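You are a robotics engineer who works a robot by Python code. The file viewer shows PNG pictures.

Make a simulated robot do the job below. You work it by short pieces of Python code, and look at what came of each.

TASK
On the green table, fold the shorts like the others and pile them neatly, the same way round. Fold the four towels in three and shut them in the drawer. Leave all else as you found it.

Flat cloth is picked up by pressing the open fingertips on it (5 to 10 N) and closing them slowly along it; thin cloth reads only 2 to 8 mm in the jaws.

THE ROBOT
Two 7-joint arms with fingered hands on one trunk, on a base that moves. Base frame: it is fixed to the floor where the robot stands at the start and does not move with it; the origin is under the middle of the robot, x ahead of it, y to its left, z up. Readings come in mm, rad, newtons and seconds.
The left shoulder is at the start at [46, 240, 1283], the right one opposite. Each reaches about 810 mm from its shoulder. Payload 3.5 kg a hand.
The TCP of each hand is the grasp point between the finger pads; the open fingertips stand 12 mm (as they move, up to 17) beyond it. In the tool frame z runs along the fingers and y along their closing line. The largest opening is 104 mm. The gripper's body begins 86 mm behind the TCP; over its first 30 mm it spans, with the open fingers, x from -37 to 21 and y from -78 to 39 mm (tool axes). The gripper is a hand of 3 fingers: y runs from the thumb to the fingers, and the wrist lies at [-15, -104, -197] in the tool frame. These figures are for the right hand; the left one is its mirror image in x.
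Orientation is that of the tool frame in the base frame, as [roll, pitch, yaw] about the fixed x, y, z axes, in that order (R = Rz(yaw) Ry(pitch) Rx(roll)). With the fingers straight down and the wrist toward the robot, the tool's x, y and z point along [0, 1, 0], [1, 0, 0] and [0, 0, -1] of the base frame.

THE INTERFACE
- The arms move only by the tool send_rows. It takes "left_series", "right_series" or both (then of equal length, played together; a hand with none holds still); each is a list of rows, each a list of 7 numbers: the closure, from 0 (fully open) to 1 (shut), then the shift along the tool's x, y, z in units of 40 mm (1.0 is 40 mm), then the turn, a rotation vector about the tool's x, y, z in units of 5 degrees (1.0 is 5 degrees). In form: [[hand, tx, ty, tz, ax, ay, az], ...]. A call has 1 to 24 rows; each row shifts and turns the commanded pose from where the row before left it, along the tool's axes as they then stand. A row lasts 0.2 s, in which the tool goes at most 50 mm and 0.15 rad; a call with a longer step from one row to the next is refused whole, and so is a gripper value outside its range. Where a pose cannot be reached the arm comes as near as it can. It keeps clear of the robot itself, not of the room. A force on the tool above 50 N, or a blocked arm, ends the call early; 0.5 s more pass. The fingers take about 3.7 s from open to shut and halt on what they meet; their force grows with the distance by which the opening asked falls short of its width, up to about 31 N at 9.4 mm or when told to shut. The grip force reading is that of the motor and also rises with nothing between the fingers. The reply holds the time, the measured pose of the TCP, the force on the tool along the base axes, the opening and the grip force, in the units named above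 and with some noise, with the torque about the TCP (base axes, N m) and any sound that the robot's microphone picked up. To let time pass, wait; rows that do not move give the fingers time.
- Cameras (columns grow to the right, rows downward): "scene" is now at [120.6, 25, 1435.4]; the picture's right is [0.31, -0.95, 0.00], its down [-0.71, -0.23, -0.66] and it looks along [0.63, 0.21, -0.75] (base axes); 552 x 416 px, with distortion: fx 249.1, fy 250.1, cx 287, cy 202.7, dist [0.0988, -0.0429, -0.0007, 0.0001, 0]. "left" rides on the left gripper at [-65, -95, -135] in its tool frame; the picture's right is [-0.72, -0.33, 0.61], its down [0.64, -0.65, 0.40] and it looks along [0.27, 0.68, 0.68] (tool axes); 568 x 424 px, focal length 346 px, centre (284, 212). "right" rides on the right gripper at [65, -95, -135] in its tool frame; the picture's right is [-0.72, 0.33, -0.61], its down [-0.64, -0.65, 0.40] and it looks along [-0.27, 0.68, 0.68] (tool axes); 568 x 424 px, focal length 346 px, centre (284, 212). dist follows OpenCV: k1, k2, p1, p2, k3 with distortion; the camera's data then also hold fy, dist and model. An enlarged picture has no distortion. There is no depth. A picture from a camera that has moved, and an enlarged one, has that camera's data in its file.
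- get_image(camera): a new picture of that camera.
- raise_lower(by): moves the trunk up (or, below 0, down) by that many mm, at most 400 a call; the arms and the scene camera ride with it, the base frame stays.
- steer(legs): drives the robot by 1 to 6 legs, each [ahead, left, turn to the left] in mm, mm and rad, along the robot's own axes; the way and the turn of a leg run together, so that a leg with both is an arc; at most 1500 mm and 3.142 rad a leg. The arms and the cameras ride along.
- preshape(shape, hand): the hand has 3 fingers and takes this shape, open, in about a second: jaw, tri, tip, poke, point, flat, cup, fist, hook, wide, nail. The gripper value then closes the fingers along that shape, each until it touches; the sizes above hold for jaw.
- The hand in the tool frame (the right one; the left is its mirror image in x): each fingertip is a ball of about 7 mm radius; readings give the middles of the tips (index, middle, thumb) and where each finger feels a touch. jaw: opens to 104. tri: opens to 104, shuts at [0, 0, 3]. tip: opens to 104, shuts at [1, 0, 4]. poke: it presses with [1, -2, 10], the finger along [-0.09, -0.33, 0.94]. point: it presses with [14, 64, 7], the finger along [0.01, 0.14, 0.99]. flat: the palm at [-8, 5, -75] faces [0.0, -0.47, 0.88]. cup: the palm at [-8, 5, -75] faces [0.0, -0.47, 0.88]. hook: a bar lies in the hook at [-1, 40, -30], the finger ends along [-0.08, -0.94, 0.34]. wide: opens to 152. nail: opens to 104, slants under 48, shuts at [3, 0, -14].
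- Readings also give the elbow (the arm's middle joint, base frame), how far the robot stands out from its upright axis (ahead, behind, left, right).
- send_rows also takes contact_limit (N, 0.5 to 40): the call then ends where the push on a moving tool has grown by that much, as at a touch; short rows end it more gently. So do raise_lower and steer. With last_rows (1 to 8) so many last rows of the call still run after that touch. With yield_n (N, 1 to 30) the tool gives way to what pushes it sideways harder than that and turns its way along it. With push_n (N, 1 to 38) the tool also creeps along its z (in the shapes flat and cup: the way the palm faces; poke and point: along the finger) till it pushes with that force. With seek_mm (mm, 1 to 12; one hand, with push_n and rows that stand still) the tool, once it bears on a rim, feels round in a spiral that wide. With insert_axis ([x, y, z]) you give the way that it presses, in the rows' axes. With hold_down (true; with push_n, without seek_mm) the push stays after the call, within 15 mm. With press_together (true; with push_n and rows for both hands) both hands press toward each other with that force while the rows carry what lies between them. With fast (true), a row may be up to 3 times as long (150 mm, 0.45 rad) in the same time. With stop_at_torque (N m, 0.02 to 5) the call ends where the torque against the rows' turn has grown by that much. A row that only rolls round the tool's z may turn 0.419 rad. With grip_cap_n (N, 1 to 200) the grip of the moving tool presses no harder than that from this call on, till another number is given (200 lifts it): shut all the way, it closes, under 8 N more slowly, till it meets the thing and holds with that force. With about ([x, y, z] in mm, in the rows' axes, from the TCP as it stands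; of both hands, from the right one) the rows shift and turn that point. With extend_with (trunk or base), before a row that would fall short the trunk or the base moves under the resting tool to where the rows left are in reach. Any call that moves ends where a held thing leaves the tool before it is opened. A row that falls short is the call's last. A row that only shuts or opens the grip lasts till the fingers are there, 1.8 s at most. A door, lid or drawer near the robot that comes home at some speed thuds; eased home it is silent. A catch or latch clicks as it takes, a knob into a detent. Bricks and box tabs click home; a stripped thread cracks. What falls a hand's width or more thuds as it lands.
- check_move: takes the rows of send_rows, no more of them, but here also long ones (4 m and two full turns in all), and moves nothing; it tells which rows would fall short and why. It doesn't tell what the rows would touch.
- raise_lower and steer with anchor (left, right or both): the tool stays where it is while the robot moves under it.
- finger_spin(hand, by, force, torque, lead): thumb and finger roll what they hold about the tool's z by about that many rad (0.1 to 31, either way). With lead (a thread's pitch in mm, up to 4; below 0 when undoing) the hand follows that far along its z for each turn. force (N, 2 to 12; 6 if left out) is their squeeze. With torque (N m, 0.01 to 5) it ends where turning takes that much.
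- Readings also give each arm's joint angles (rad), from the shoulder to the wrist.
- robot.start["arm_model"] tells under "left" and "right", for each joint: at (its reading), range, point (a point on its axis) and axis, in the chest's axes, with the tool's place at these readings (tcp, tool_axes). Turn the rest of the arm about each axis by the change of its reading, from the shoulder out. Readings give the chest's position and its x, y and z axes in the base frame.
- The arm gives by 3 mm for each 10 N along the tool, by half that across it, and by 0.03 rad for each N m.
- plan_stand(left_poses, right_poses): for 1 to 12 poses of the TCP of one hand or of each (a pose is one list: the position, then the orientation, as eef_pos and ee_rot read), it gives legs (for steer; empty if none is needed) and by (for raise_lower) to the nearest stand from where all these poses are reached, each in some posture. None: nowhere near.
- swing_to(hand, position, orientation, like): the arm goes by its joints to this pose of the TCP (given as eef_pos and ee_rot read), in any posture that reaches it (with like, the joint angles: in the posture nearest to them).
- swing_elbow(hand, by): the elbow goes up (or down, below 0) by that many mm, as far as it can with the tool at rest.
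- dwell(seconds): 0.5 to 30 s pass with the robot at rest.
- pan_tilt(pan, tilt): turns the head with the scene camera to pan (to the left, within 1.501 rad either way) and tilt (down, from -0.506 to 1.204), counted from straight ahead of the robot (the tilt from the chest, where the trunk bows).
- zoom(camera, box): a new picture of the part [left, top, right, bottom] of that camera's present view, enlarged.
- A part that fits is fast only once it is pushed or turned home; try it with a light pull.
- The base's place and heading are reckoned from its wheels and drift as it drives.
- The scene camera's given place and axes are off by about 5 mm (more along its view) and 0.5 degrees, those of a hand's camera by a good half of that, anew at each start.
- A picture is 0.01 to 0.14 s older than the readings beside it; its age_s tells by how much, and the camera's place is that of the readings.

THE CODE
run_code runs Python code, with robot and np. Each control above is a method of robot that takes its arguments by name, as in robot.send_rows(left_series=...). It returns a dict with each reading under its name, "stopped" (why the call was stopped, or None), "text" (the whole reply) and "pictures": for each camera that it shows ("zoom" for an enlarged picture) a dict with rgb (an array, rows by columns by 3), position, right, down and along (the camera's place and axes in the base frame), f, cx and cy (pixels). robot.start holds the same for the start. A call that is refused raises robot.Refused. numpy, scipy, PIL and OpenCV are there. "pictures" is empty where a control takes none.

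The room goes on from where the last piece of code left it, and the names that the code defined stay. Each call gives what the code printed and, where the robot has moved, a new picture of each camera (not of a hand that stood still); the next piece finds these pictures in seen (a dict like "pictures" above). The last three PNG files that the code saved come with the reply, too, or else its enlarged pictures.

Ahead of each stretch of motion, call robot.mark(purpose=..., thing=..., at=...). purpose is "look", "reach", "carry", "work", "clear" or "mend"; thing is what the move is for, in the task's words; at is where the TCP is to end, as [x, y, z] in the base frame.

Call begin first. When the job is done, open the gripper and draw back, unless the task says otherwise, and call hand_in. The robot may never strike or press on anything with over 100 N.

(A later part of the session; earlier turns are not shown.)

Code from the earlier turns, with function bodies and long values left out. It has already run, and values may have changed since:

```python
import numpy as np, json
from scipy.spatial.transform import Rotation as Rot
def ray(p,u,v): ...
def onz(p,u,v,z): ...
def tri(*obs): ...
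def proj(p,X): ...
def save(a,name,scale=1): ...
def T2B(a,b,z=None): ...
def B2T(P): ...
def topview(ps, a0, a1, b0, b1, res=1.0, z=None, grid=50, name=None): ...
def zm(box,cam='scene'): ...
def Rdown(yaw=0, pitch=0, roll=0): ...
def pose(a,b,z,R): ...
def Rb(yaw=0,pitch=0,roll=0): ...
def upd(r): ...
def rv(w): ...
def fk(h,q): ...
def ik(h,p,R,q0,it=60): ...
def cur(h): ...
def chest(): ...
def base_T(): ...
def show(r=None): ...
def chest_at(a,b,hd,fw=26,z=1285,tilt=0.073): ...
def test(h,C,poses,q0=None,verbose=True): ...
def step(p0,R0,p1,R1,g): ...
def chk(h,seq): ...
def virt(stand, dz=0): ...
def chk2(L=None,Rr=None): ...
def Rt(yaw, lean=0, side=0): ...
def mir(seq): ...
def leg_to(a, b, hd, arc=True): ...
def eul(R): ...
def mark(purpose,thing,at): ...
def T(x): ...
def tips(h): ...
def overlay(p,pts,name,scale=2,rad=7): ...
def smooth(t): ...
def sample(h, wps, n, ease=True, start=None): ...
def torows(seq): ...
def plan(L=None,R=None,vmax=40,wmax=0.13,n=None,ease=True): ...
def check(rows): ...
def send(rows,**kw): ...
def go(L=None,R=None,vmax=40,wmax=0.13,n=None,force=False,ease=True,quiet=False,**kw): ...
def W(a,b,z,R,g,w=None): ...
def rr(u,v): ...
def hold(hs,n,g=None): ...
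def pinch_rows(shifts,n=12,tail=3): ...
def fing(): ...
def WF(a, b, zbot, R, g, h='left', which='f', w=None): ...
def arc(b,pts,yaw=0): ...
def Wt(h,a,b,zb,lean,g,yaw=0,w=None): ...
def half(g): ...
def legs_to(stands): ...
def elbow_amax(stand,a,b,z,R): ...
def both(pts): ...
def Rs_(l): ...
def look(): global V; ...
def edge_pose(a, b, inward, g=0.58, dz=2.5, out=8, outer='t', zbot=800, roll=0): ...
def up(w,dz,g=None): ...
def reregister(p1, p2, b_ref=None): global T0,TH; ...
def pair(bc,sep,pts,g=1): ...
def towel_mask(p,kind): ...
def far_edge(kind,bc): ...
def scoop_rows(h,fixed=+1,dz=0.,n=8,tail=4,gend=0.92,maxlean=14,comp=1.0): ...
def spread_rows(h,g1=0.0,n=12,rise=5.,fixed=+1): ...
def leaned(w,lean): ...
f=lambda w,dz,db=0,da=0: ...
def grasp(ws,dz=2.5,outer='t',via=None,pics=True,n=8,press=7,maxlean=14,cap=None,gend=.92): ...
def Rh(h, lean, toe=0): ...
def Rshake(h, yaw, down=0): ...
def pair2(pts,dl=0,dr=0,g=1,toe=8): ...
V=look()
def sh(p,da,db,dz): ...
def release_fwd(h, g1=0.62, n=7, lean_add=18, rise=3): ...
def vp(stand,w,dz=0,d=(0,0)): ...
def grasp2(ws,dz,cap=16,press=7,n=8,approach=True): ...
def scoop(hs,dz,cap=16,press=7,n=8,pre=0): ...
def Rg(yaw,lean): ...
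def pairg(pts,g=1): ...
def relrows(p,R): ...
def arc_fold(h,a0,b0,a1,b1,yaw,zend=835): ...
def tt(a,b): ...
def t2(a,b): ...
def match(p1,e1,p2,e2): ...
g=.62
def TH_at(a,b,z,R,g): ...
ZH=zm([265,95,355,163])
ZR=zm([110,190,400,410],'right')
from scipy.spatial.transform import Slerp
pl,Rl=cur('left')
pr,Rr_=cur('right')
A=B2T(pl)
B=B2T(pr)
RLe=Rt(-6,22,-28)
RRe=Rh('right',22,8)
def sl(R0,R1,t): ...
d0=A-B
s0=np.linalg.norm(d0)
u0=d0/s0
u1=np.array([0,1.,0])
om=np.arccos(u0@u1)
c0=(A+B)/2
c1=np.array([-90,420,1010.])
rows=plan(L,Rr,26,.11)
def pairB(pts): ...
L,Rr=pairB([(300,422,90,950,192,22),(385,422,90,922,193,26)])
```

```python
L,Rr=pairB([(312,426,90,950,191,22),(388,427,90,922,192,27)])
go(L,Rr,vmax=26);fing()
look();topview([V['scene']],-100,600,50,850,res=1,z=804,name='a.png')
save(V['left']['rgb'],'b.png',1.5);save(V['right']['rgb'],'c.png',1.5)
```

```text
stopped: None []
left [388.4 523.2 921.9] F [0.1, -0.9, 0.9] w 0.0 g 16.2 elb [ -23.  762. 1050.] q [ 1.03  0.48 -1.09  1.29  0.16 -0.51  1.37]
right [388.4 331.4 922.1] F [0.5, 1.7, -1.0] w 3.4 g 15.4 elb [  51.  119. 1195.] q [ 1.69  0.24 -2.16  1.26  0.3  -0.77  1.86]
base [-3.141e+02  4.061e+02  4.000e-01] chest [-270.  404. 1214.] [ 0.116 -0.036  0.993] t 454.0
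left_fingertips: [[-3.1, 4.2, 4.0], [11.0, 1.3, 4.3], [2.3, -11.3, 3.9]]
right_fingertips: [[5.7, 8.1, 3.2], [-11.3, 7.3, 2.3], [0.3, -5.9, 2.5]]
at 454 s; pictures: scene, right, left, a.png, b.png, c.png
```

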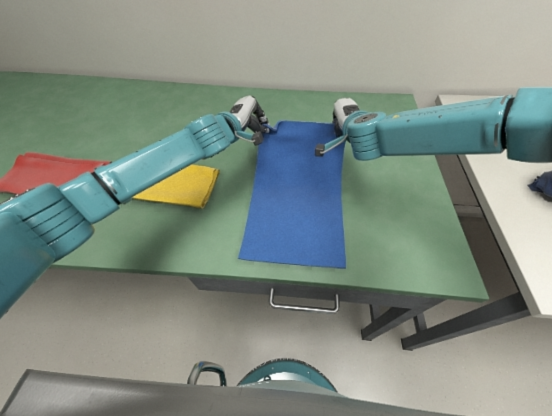

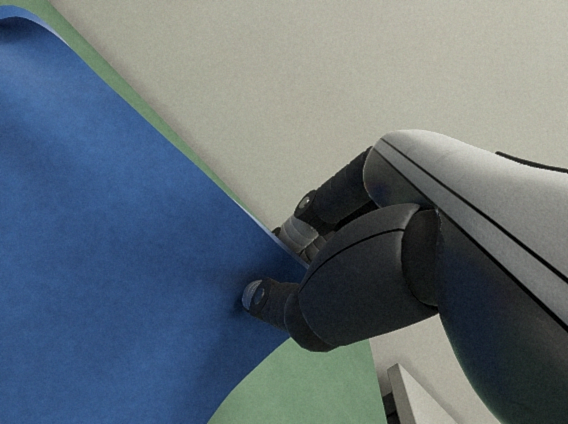

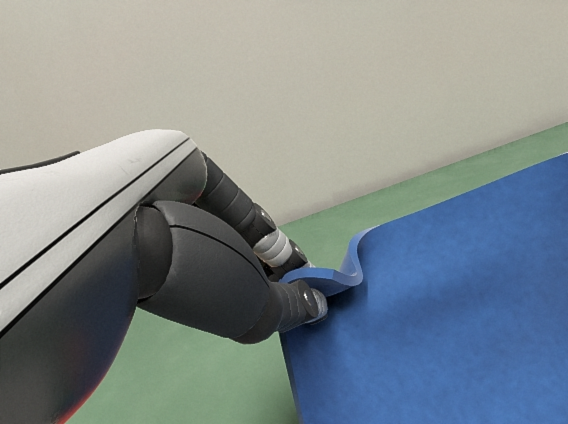

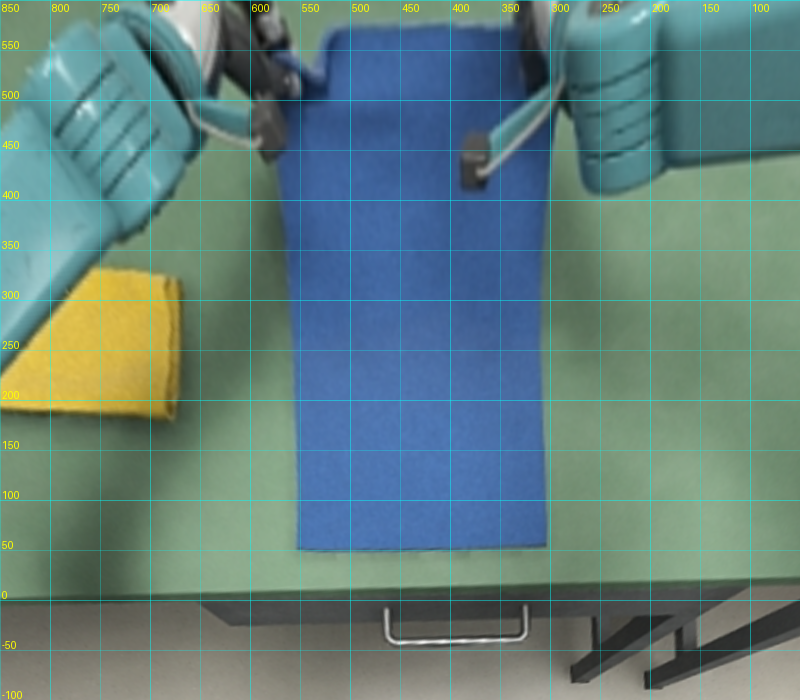

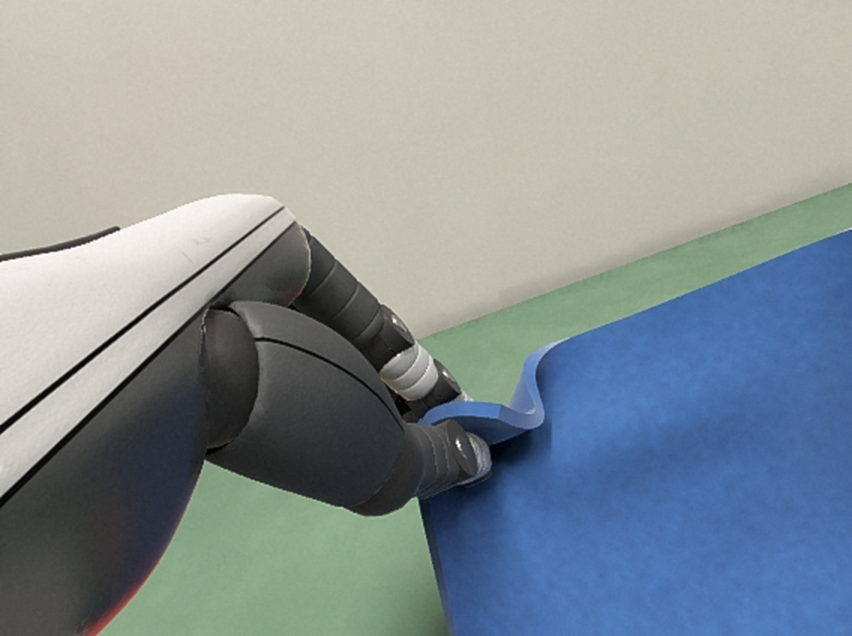

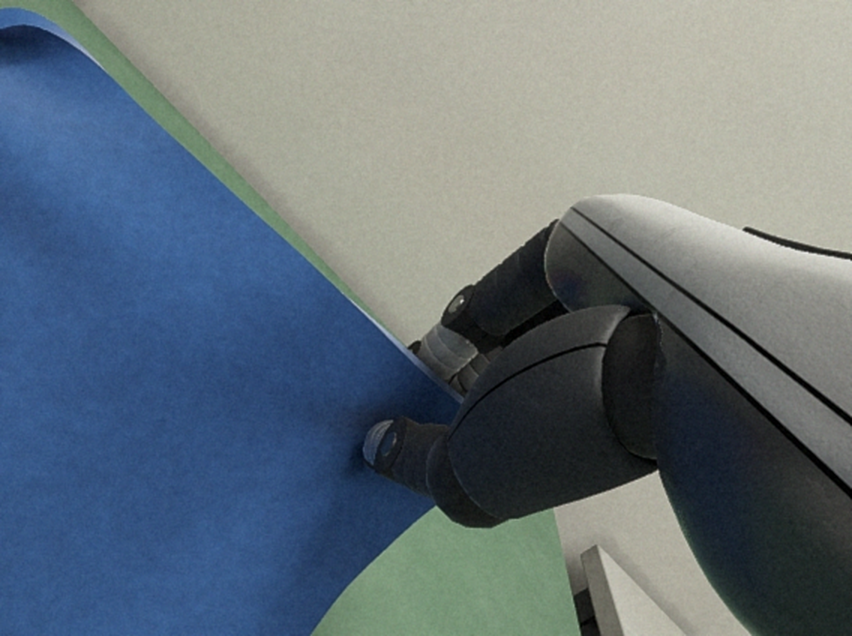

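```python
L,Rr=pairB([(338,427,91,915,193,26),(290,426,91,890,193,26),(246,425,91,857,193,26),(215,425,91,830,193,26)])
mark('work','blue towel',L[-1][0])
go(L,Rr,vmax=22)
look();topview([V['scene']],-50,500,130,730,res=.7,z=806,name='a.png')
save(V['left']['rgb'],'b.png',1.5);save(V['right']['rgb'],'c.png',1.5)
```

```text
stopped: None []
left [213.1 520.3 830.9] F [0.7, -0.9, 1.6] w 0.0 g 16.3 elb [-153.  809.  977.] q [ 0.46  0.65 -0.95  1.83 -0.38 -0.67  1.66]
right [216.6 328.  830.3] F [0.3, 1.4, -0.9] w 3.4 g 16.0 elb [  29.   72. 1129.] q [ 1.46  0.4  -2.18  1.82 -0.06 -1.28  2.01]
base [-3.140e+02  4.061e+02  4.000e-01] chest [-270.  404. 1214.] [ 0.116 -0.036  0.993] t 457.1
at 457 s; pictures: scene, right, left, a.png, b.png, c.png
```

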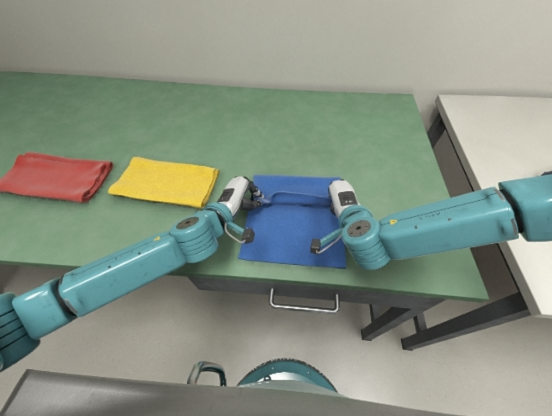

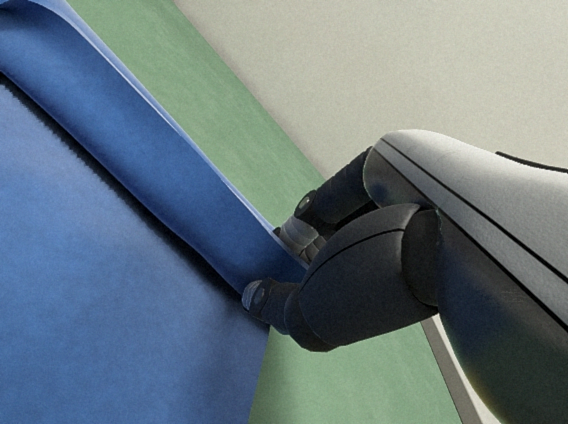

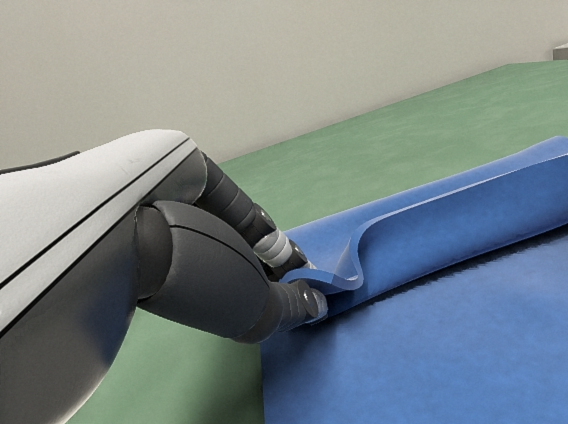

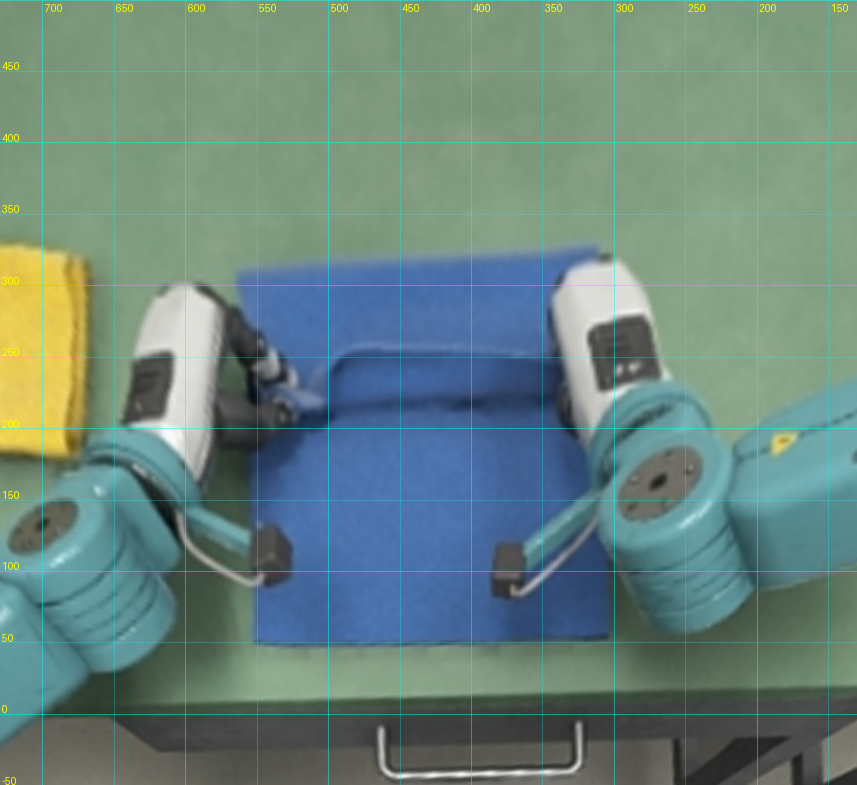

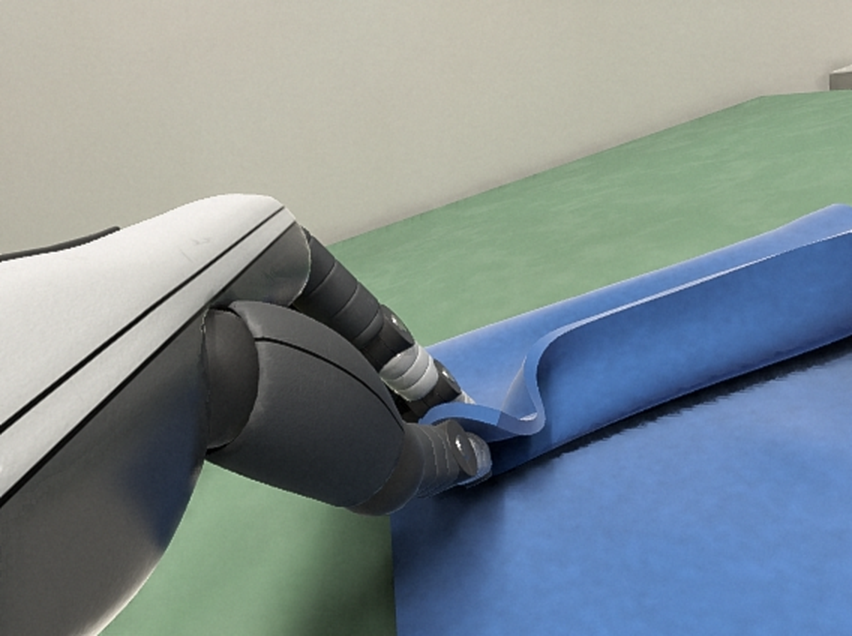

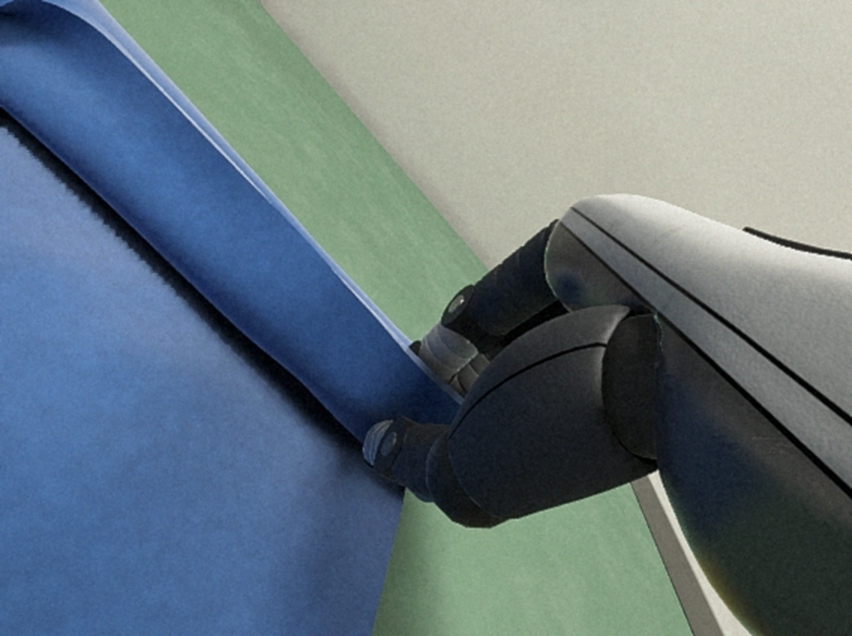

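```python
def pB(al,ar,z,lean=26): return W(al,521,z,Rt(-5,lean,-28),1),W(ar,329.5,z,Rt(9,lean),1)
P=[pB(245,238,858),pB(278,260,862),pB(266,247,842),pB(253,234,830)]
L=[p[0] for p in P];Rr=[p[1] for p in P]
mark('mend','blue towel',L[-1][0])
go(L,Rr,vmax=18)
look();topview([V['scene']],-50,500,130,730,res=.7,z=806,name='a.png')
save(V['left']['rgb'],'b.png',1.5);save(V['right']['rgb'],'c.png',1.5)
```

```text
stopped: None []
left [253.1 521.3 829.9] F [0.7, -1.4, 2.3] w 0.0 g 16.6 elb [-127.  795.  978.] q [ 0.56  0.59 -0.95  1.69 -0.28 -0.61  1.59]
right [234.  329.  830.2] F [1.0, 1.6, -0.3] w 3.4 g 16.2 elb [  31.   75. 1131.] q [ 1.47  0.39 -2.17  1.76 -0.05 -1.22  2.01]
base [-3.140e+02  4.061e+02  4.000e-01] chest [-270.  404. 1213.] [ 0.116 -0.036  0.993] t 459.9
at 460 s; pictures: scene, right, left, a.png, b.png, c.png
```

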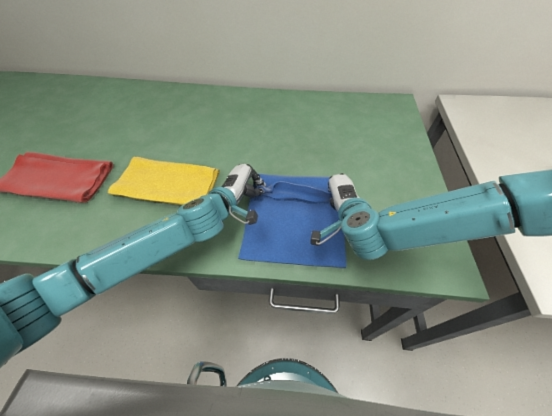

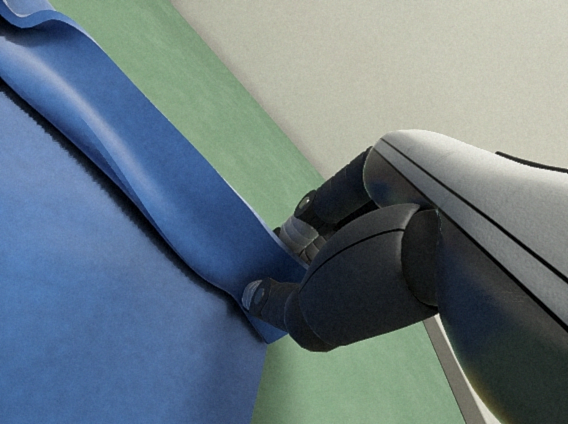

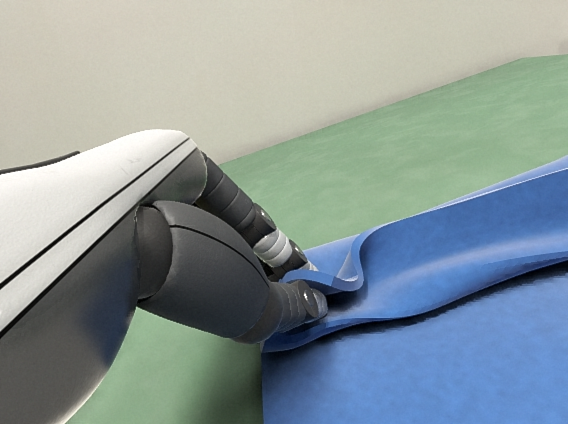

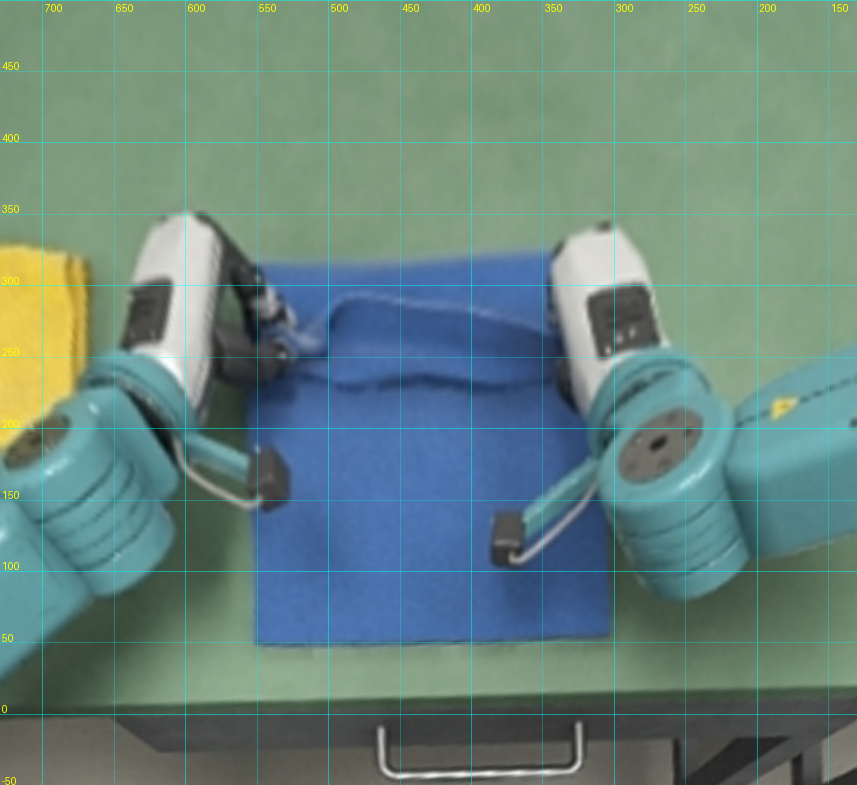

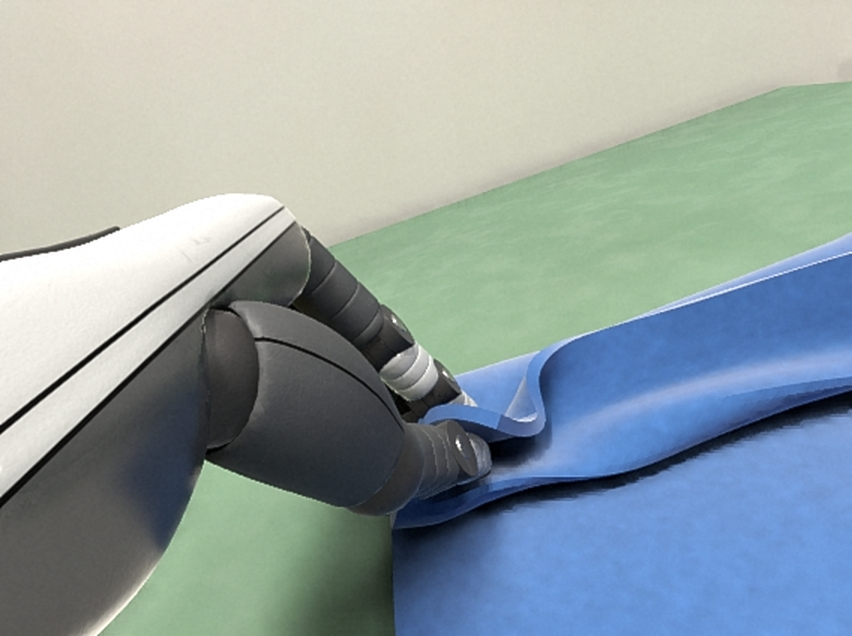

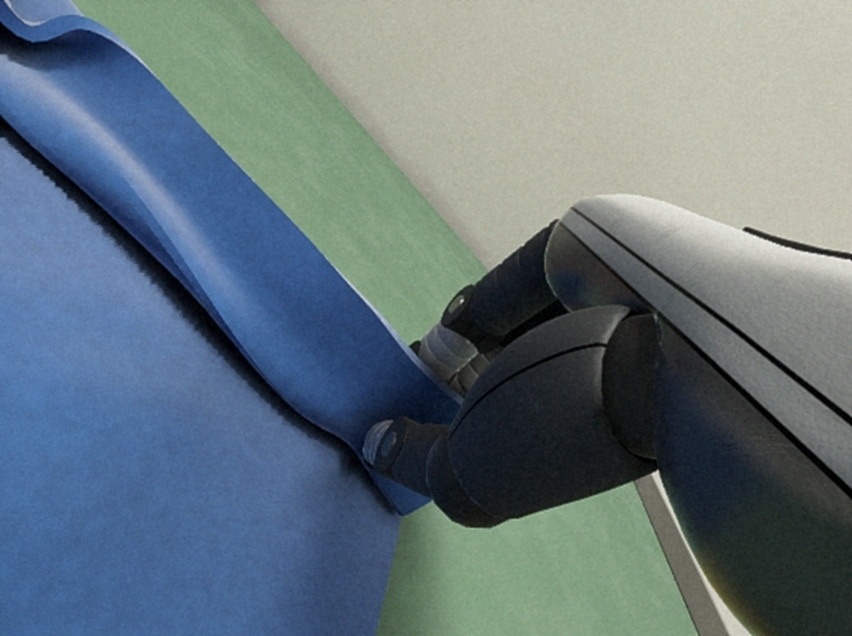

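```python
def pB2(al,zl,ar,zr,lean=26): return W(al,521.5,zl,Rt(-5,lean,-28),1),W(ar,329.5,zr,Rt(9,lean),1)
P=[pB2(258,888,255,888),pB2(310,914,315,922,24),pB2(356,896,358,910,24)]
Q=[pB2(316,893,314,909,24),pB2(275,866,265,875,26),pB2(250,830,234,830,28)]
go([p[0] for p in P],[p[1] for p in P],vmax=24,quiet=True)
go([p[0] for p in Q],[p[1] for p in Q],vmax=20)
look();topview([V['scene']],-50,500,130,730,res=.7,z=806,name='a.png')
save(V['left']['rgb'],'b.png',1.5);save(V['right']['rgb'],'c.png',1.5)
```

```text
stopped: None []
left [249.7 521.  830.6] F [1.1, -0.7, 2.0] w 0.0 g 16.1 elb [-137.  789.  971.] q [ 0.51  0.56 -0.91  1.7  -0.36 -0.62  1.6 ]
right [234.3 329.2 829.2] F [1.2, 1.5, -0.4] w 3.4 g 16.3 elb [  28.   75. 1124.] q [ 1.44  0.39 -2.16  1.75 -0.1  -1.25  2.02]
base [-3.140e+02  4.061e+02  4.000e-01] chest [-270.  404. 1214.] [ 0.116 -0.036  0.993] t 465.5
at 466 s; pictures: scene, left, a.png, b.png, c.png
```

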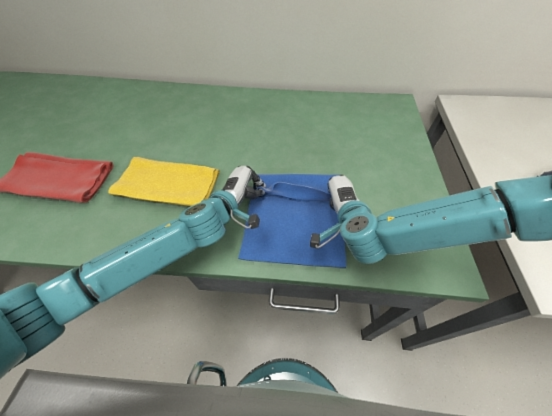

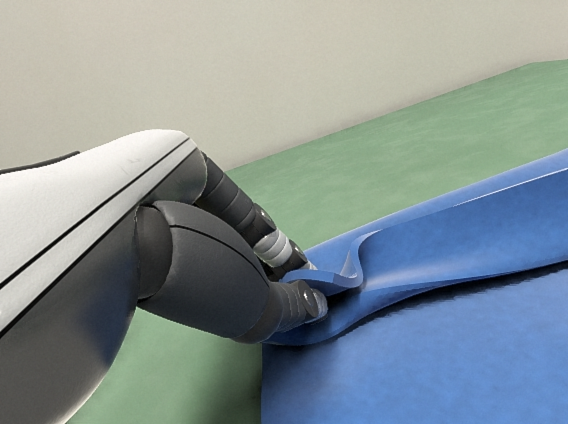

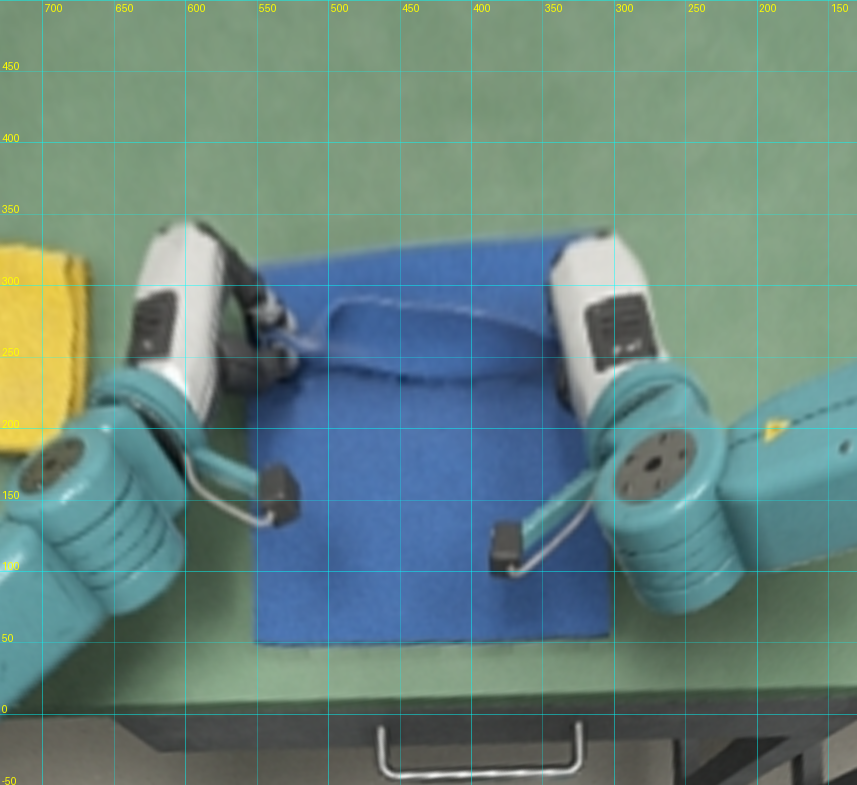

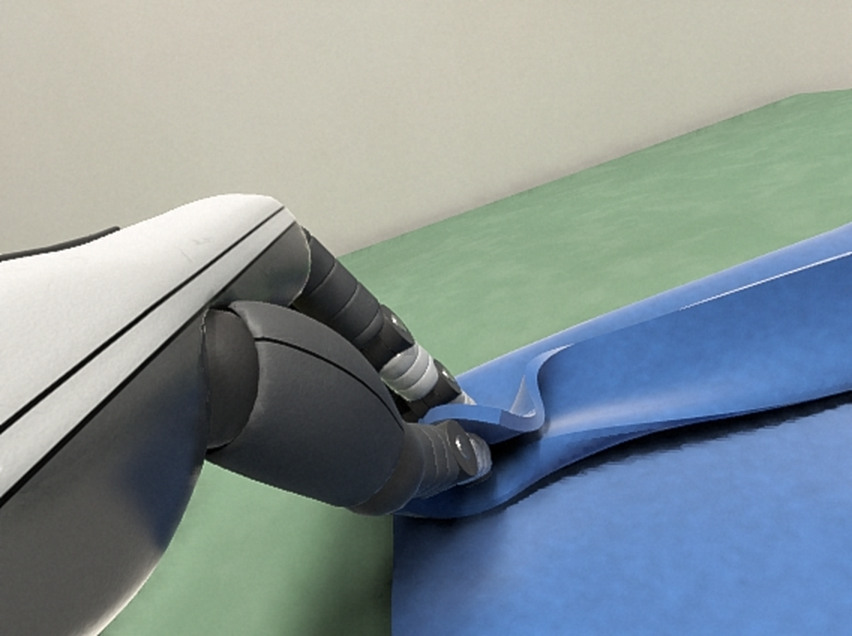

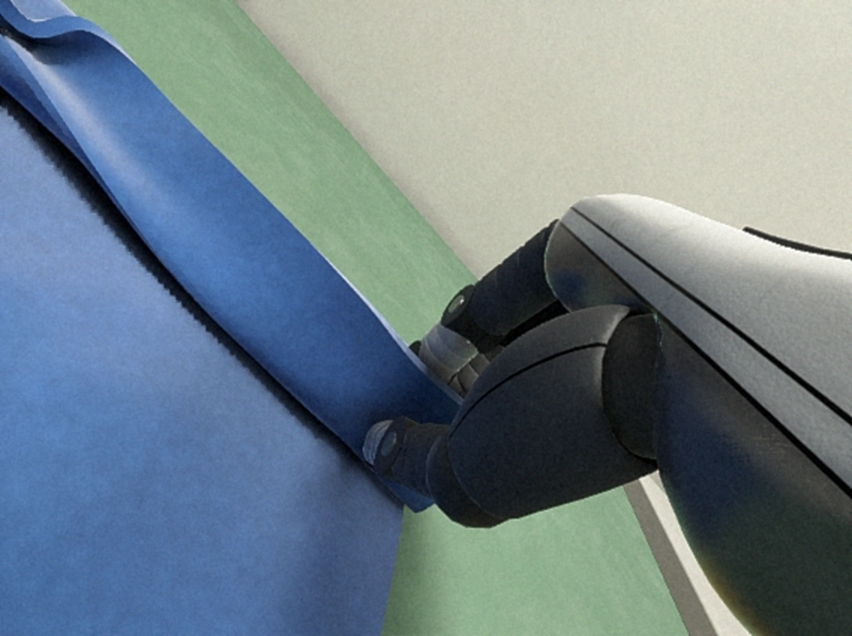

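```python
P=[pB2(256,882,252,884),pB2(308,902,312,916,24),pB2(352,886,350,912,24),pB2(372,864,362,903,24)]
Q=[pB2(332,874,316,908,24),pB2(292,861,266,876,26),pB2(262,830,232,830,28)]
go([p[0] for p in P],[p[1] for p in P],vmax=24,quiet=True)
look();topview([V['scene']],-50,500,130,730,res=.7,z=806,name='a.png')
save(V['left']['rgb'],'b.png',1.5);save(V['right']['rgb'],'c.png',1.5)
```

```text
at 468 s; pictures: scene, right, left, a.png, b.png, c.png
```

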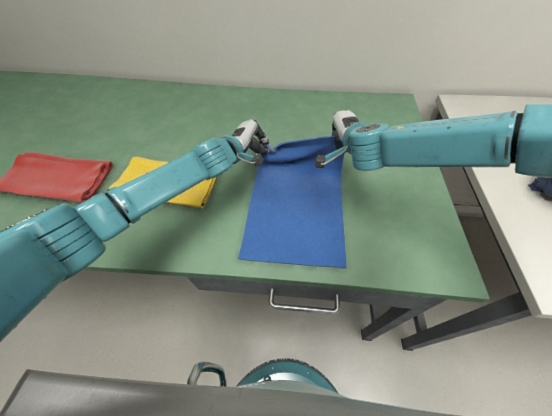

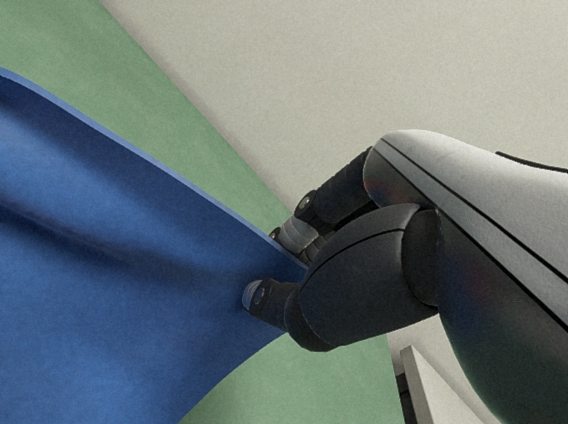

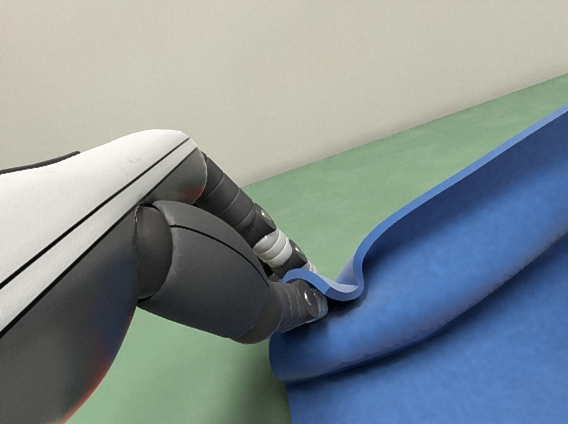

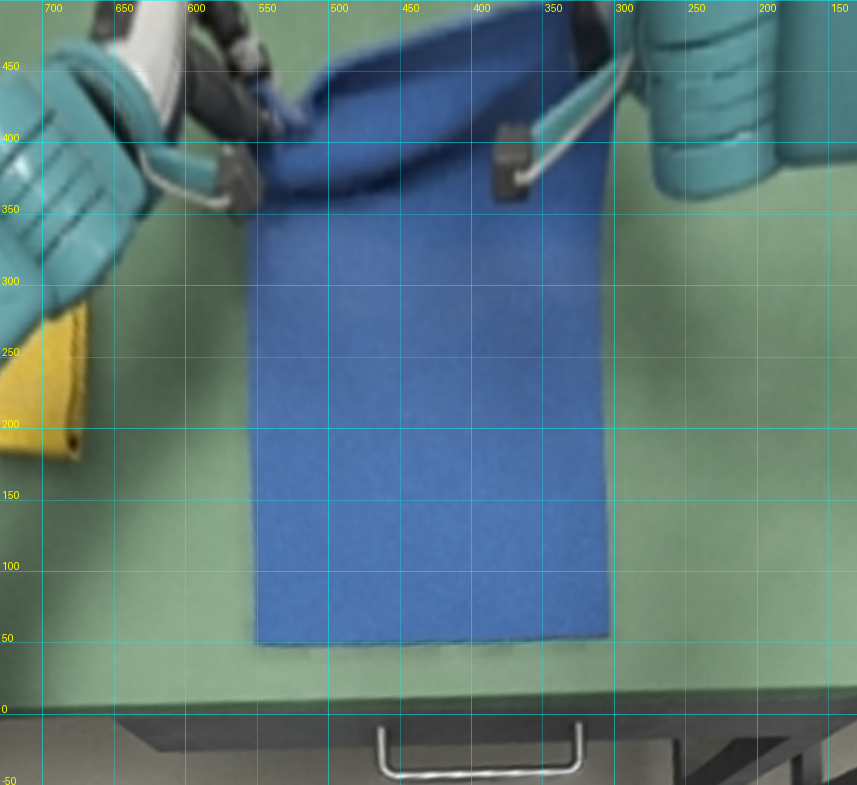

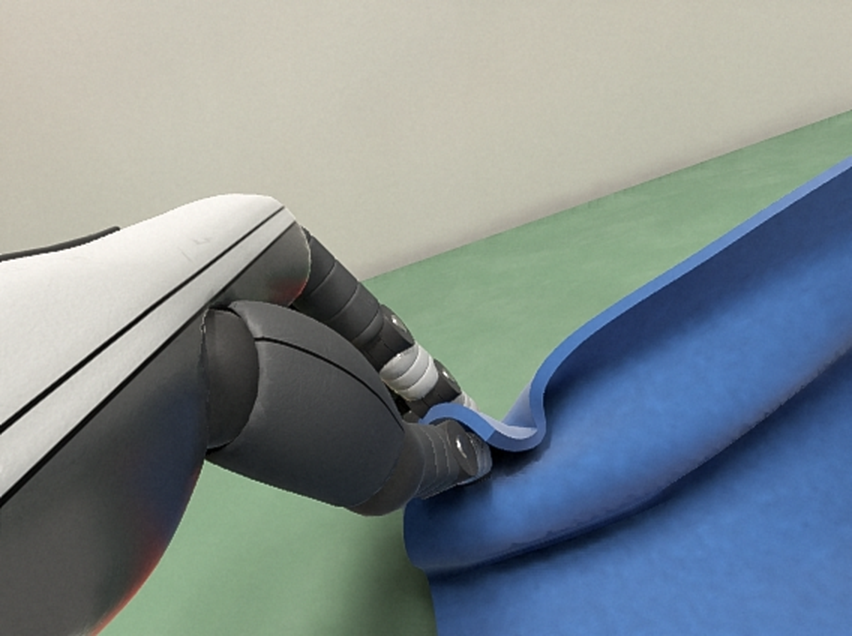

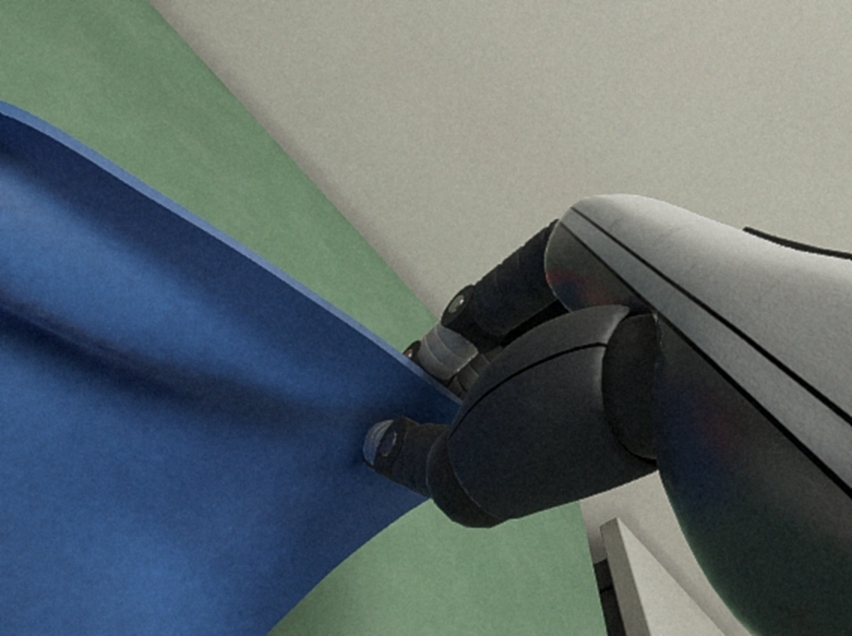

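```python
def pB3(al,zl,ar,zr,lean=26,side=-55,bl=524): return W(al,bl,zl,Rt(-3,lean,side),1),W(ar,329.5,zr,Rt(9,lean),1)
P=[pB3(352,902,348,912,22)]
Q=[pB3(316,902,312,910,22),pB3(272,876,264,877,22),pB3(240,838,232,830,24)]
print(check(plan([p[0] for p in P+Q],[p[1] for p in P+Q],20)))
go([p[0] for p in P],[p[1] for p in P],vmax=24)
look();topview([V['scene']],-50,500,130,730,res=.7,z=806,name='a.png')
save(V['left']['rgb'],'b.png',1.5);save(V['right']['rgb'],'c.png',1.5)
```

```text
every row is in reach
stopped: None []
left [352.1 524.7 901.5] F [0.9, -0.7, 1.4] w 0.0 g 15.9 elb [ -62.  782. 1017.] q [ 0.84  0.54 -0.96  1.3   0.38 -0.19  1.5 ]
right [348.7 328.4 911.7] F [0.7, 0.4, -1.4] w 3.4 g 15.7 elb [  46.   91. 1189.] q [ 1.67  0.34 -2.06  1.44  0.35 -0.86  1.72]
base [-3.140e+02  4.061e+02  4.000e-01] chest [-269.  404. 1212.] [ 0.117 -0.037  0.992] t 469.8
at 470 s; pictures: scene, right, left, a.png, b.png, c.png
```

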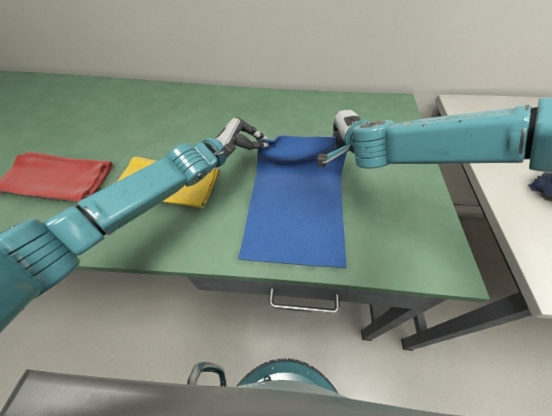

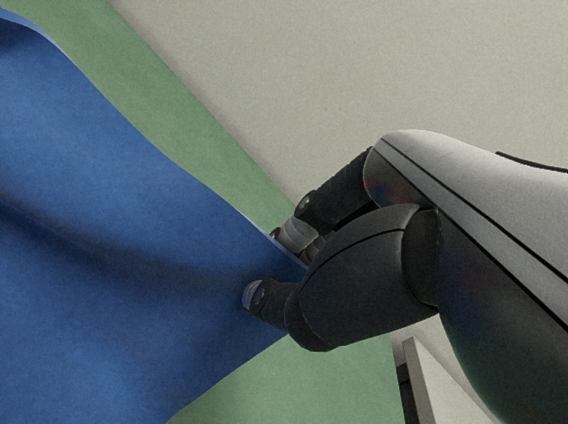

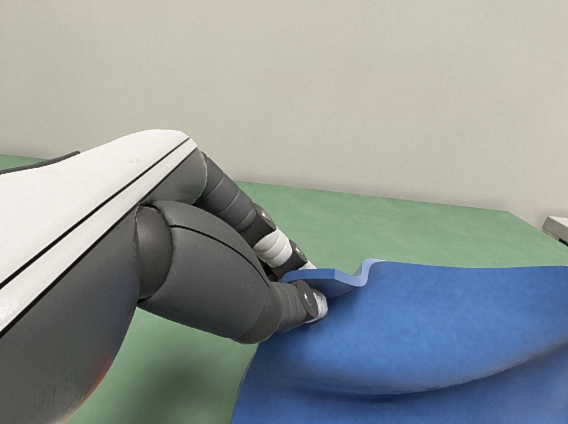

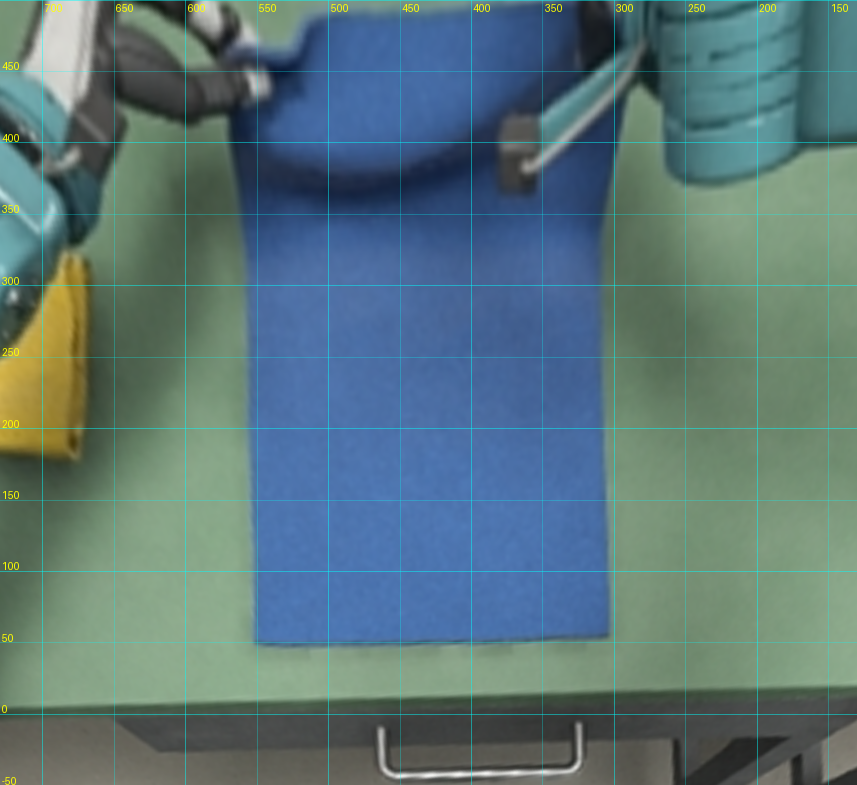

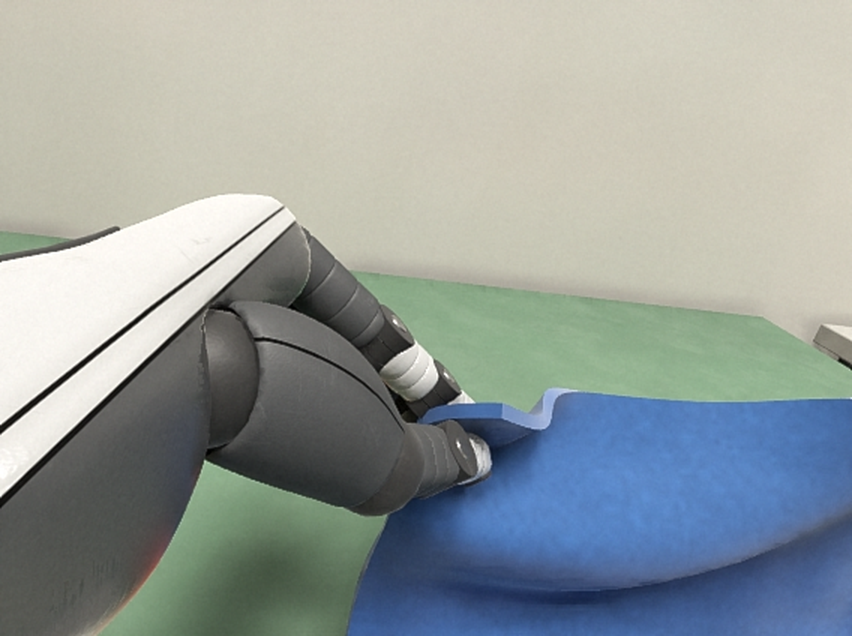

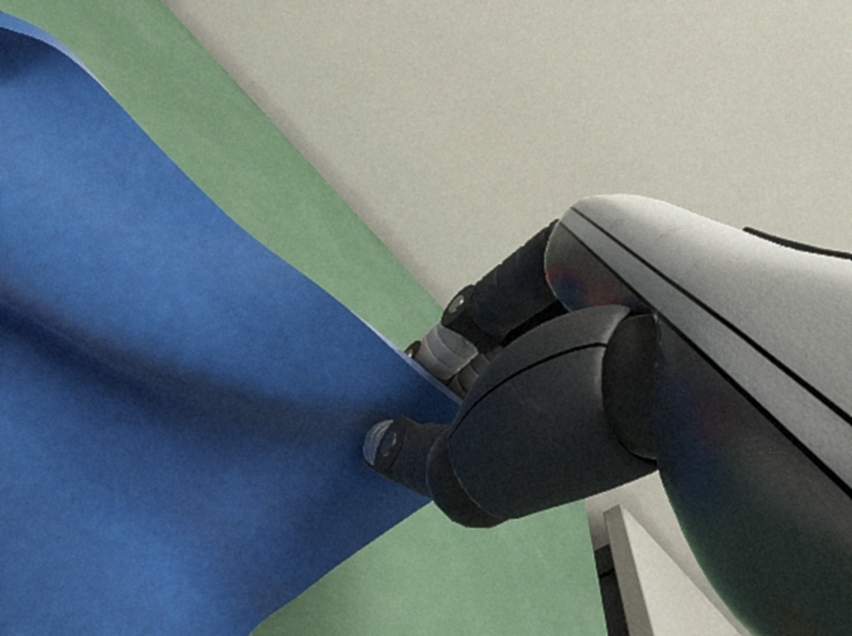

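```python
def pB3(al,zl,ar,zr,lean=26,side=-55,bl=529,br=326): return W(al,bl,zl,Rt(-3,lean,side),1),W(ar,br,zr,Rt(9,lean),1)
Q=[pB3(318,910,312,914,22),pB3(270,884,264,884,22,bl=528,br=325),pB3(237,838,231,831,24,bl=527,br=324.5)]
mark('work','blue towel',Q[-1][0][0])
go([p[0] for p in Q],[p[1] for p in Q],vmax=20)
look();topview([V['scene']],-50,500,130,730,res=.7,z=806,name='a.png')
save(V['left']['rgb'],'b.png',1.5);save(V['right']['rgb'],'c.png',1.5)
```

```text
stopped: None []
left [236.7 525.8 838.1] F [0.4, -1.9, 1.4] w 0.0 g 15.9 elb [-182.  779.  949.] q [ 0.3   0.51 -0.61  1.62 -0.   -0.18  1.53]
right [230.4 324.  830.8] F [1.1, 1.6, -0.2] w 3.4 g 15.4 elb [  29.   68. 1134.] q [ 1.47  0.41 -2.15  1.78 -0.01 -1.2   1.98]
base [-3.141e+02  4.061e+02  4.000e-01] chest [-270.  404. 1214.] [ 0.116 -0.036  0.993] t 472.5
at 472 s; pictures: scene, right, left, a.png, b.png, c.png
```

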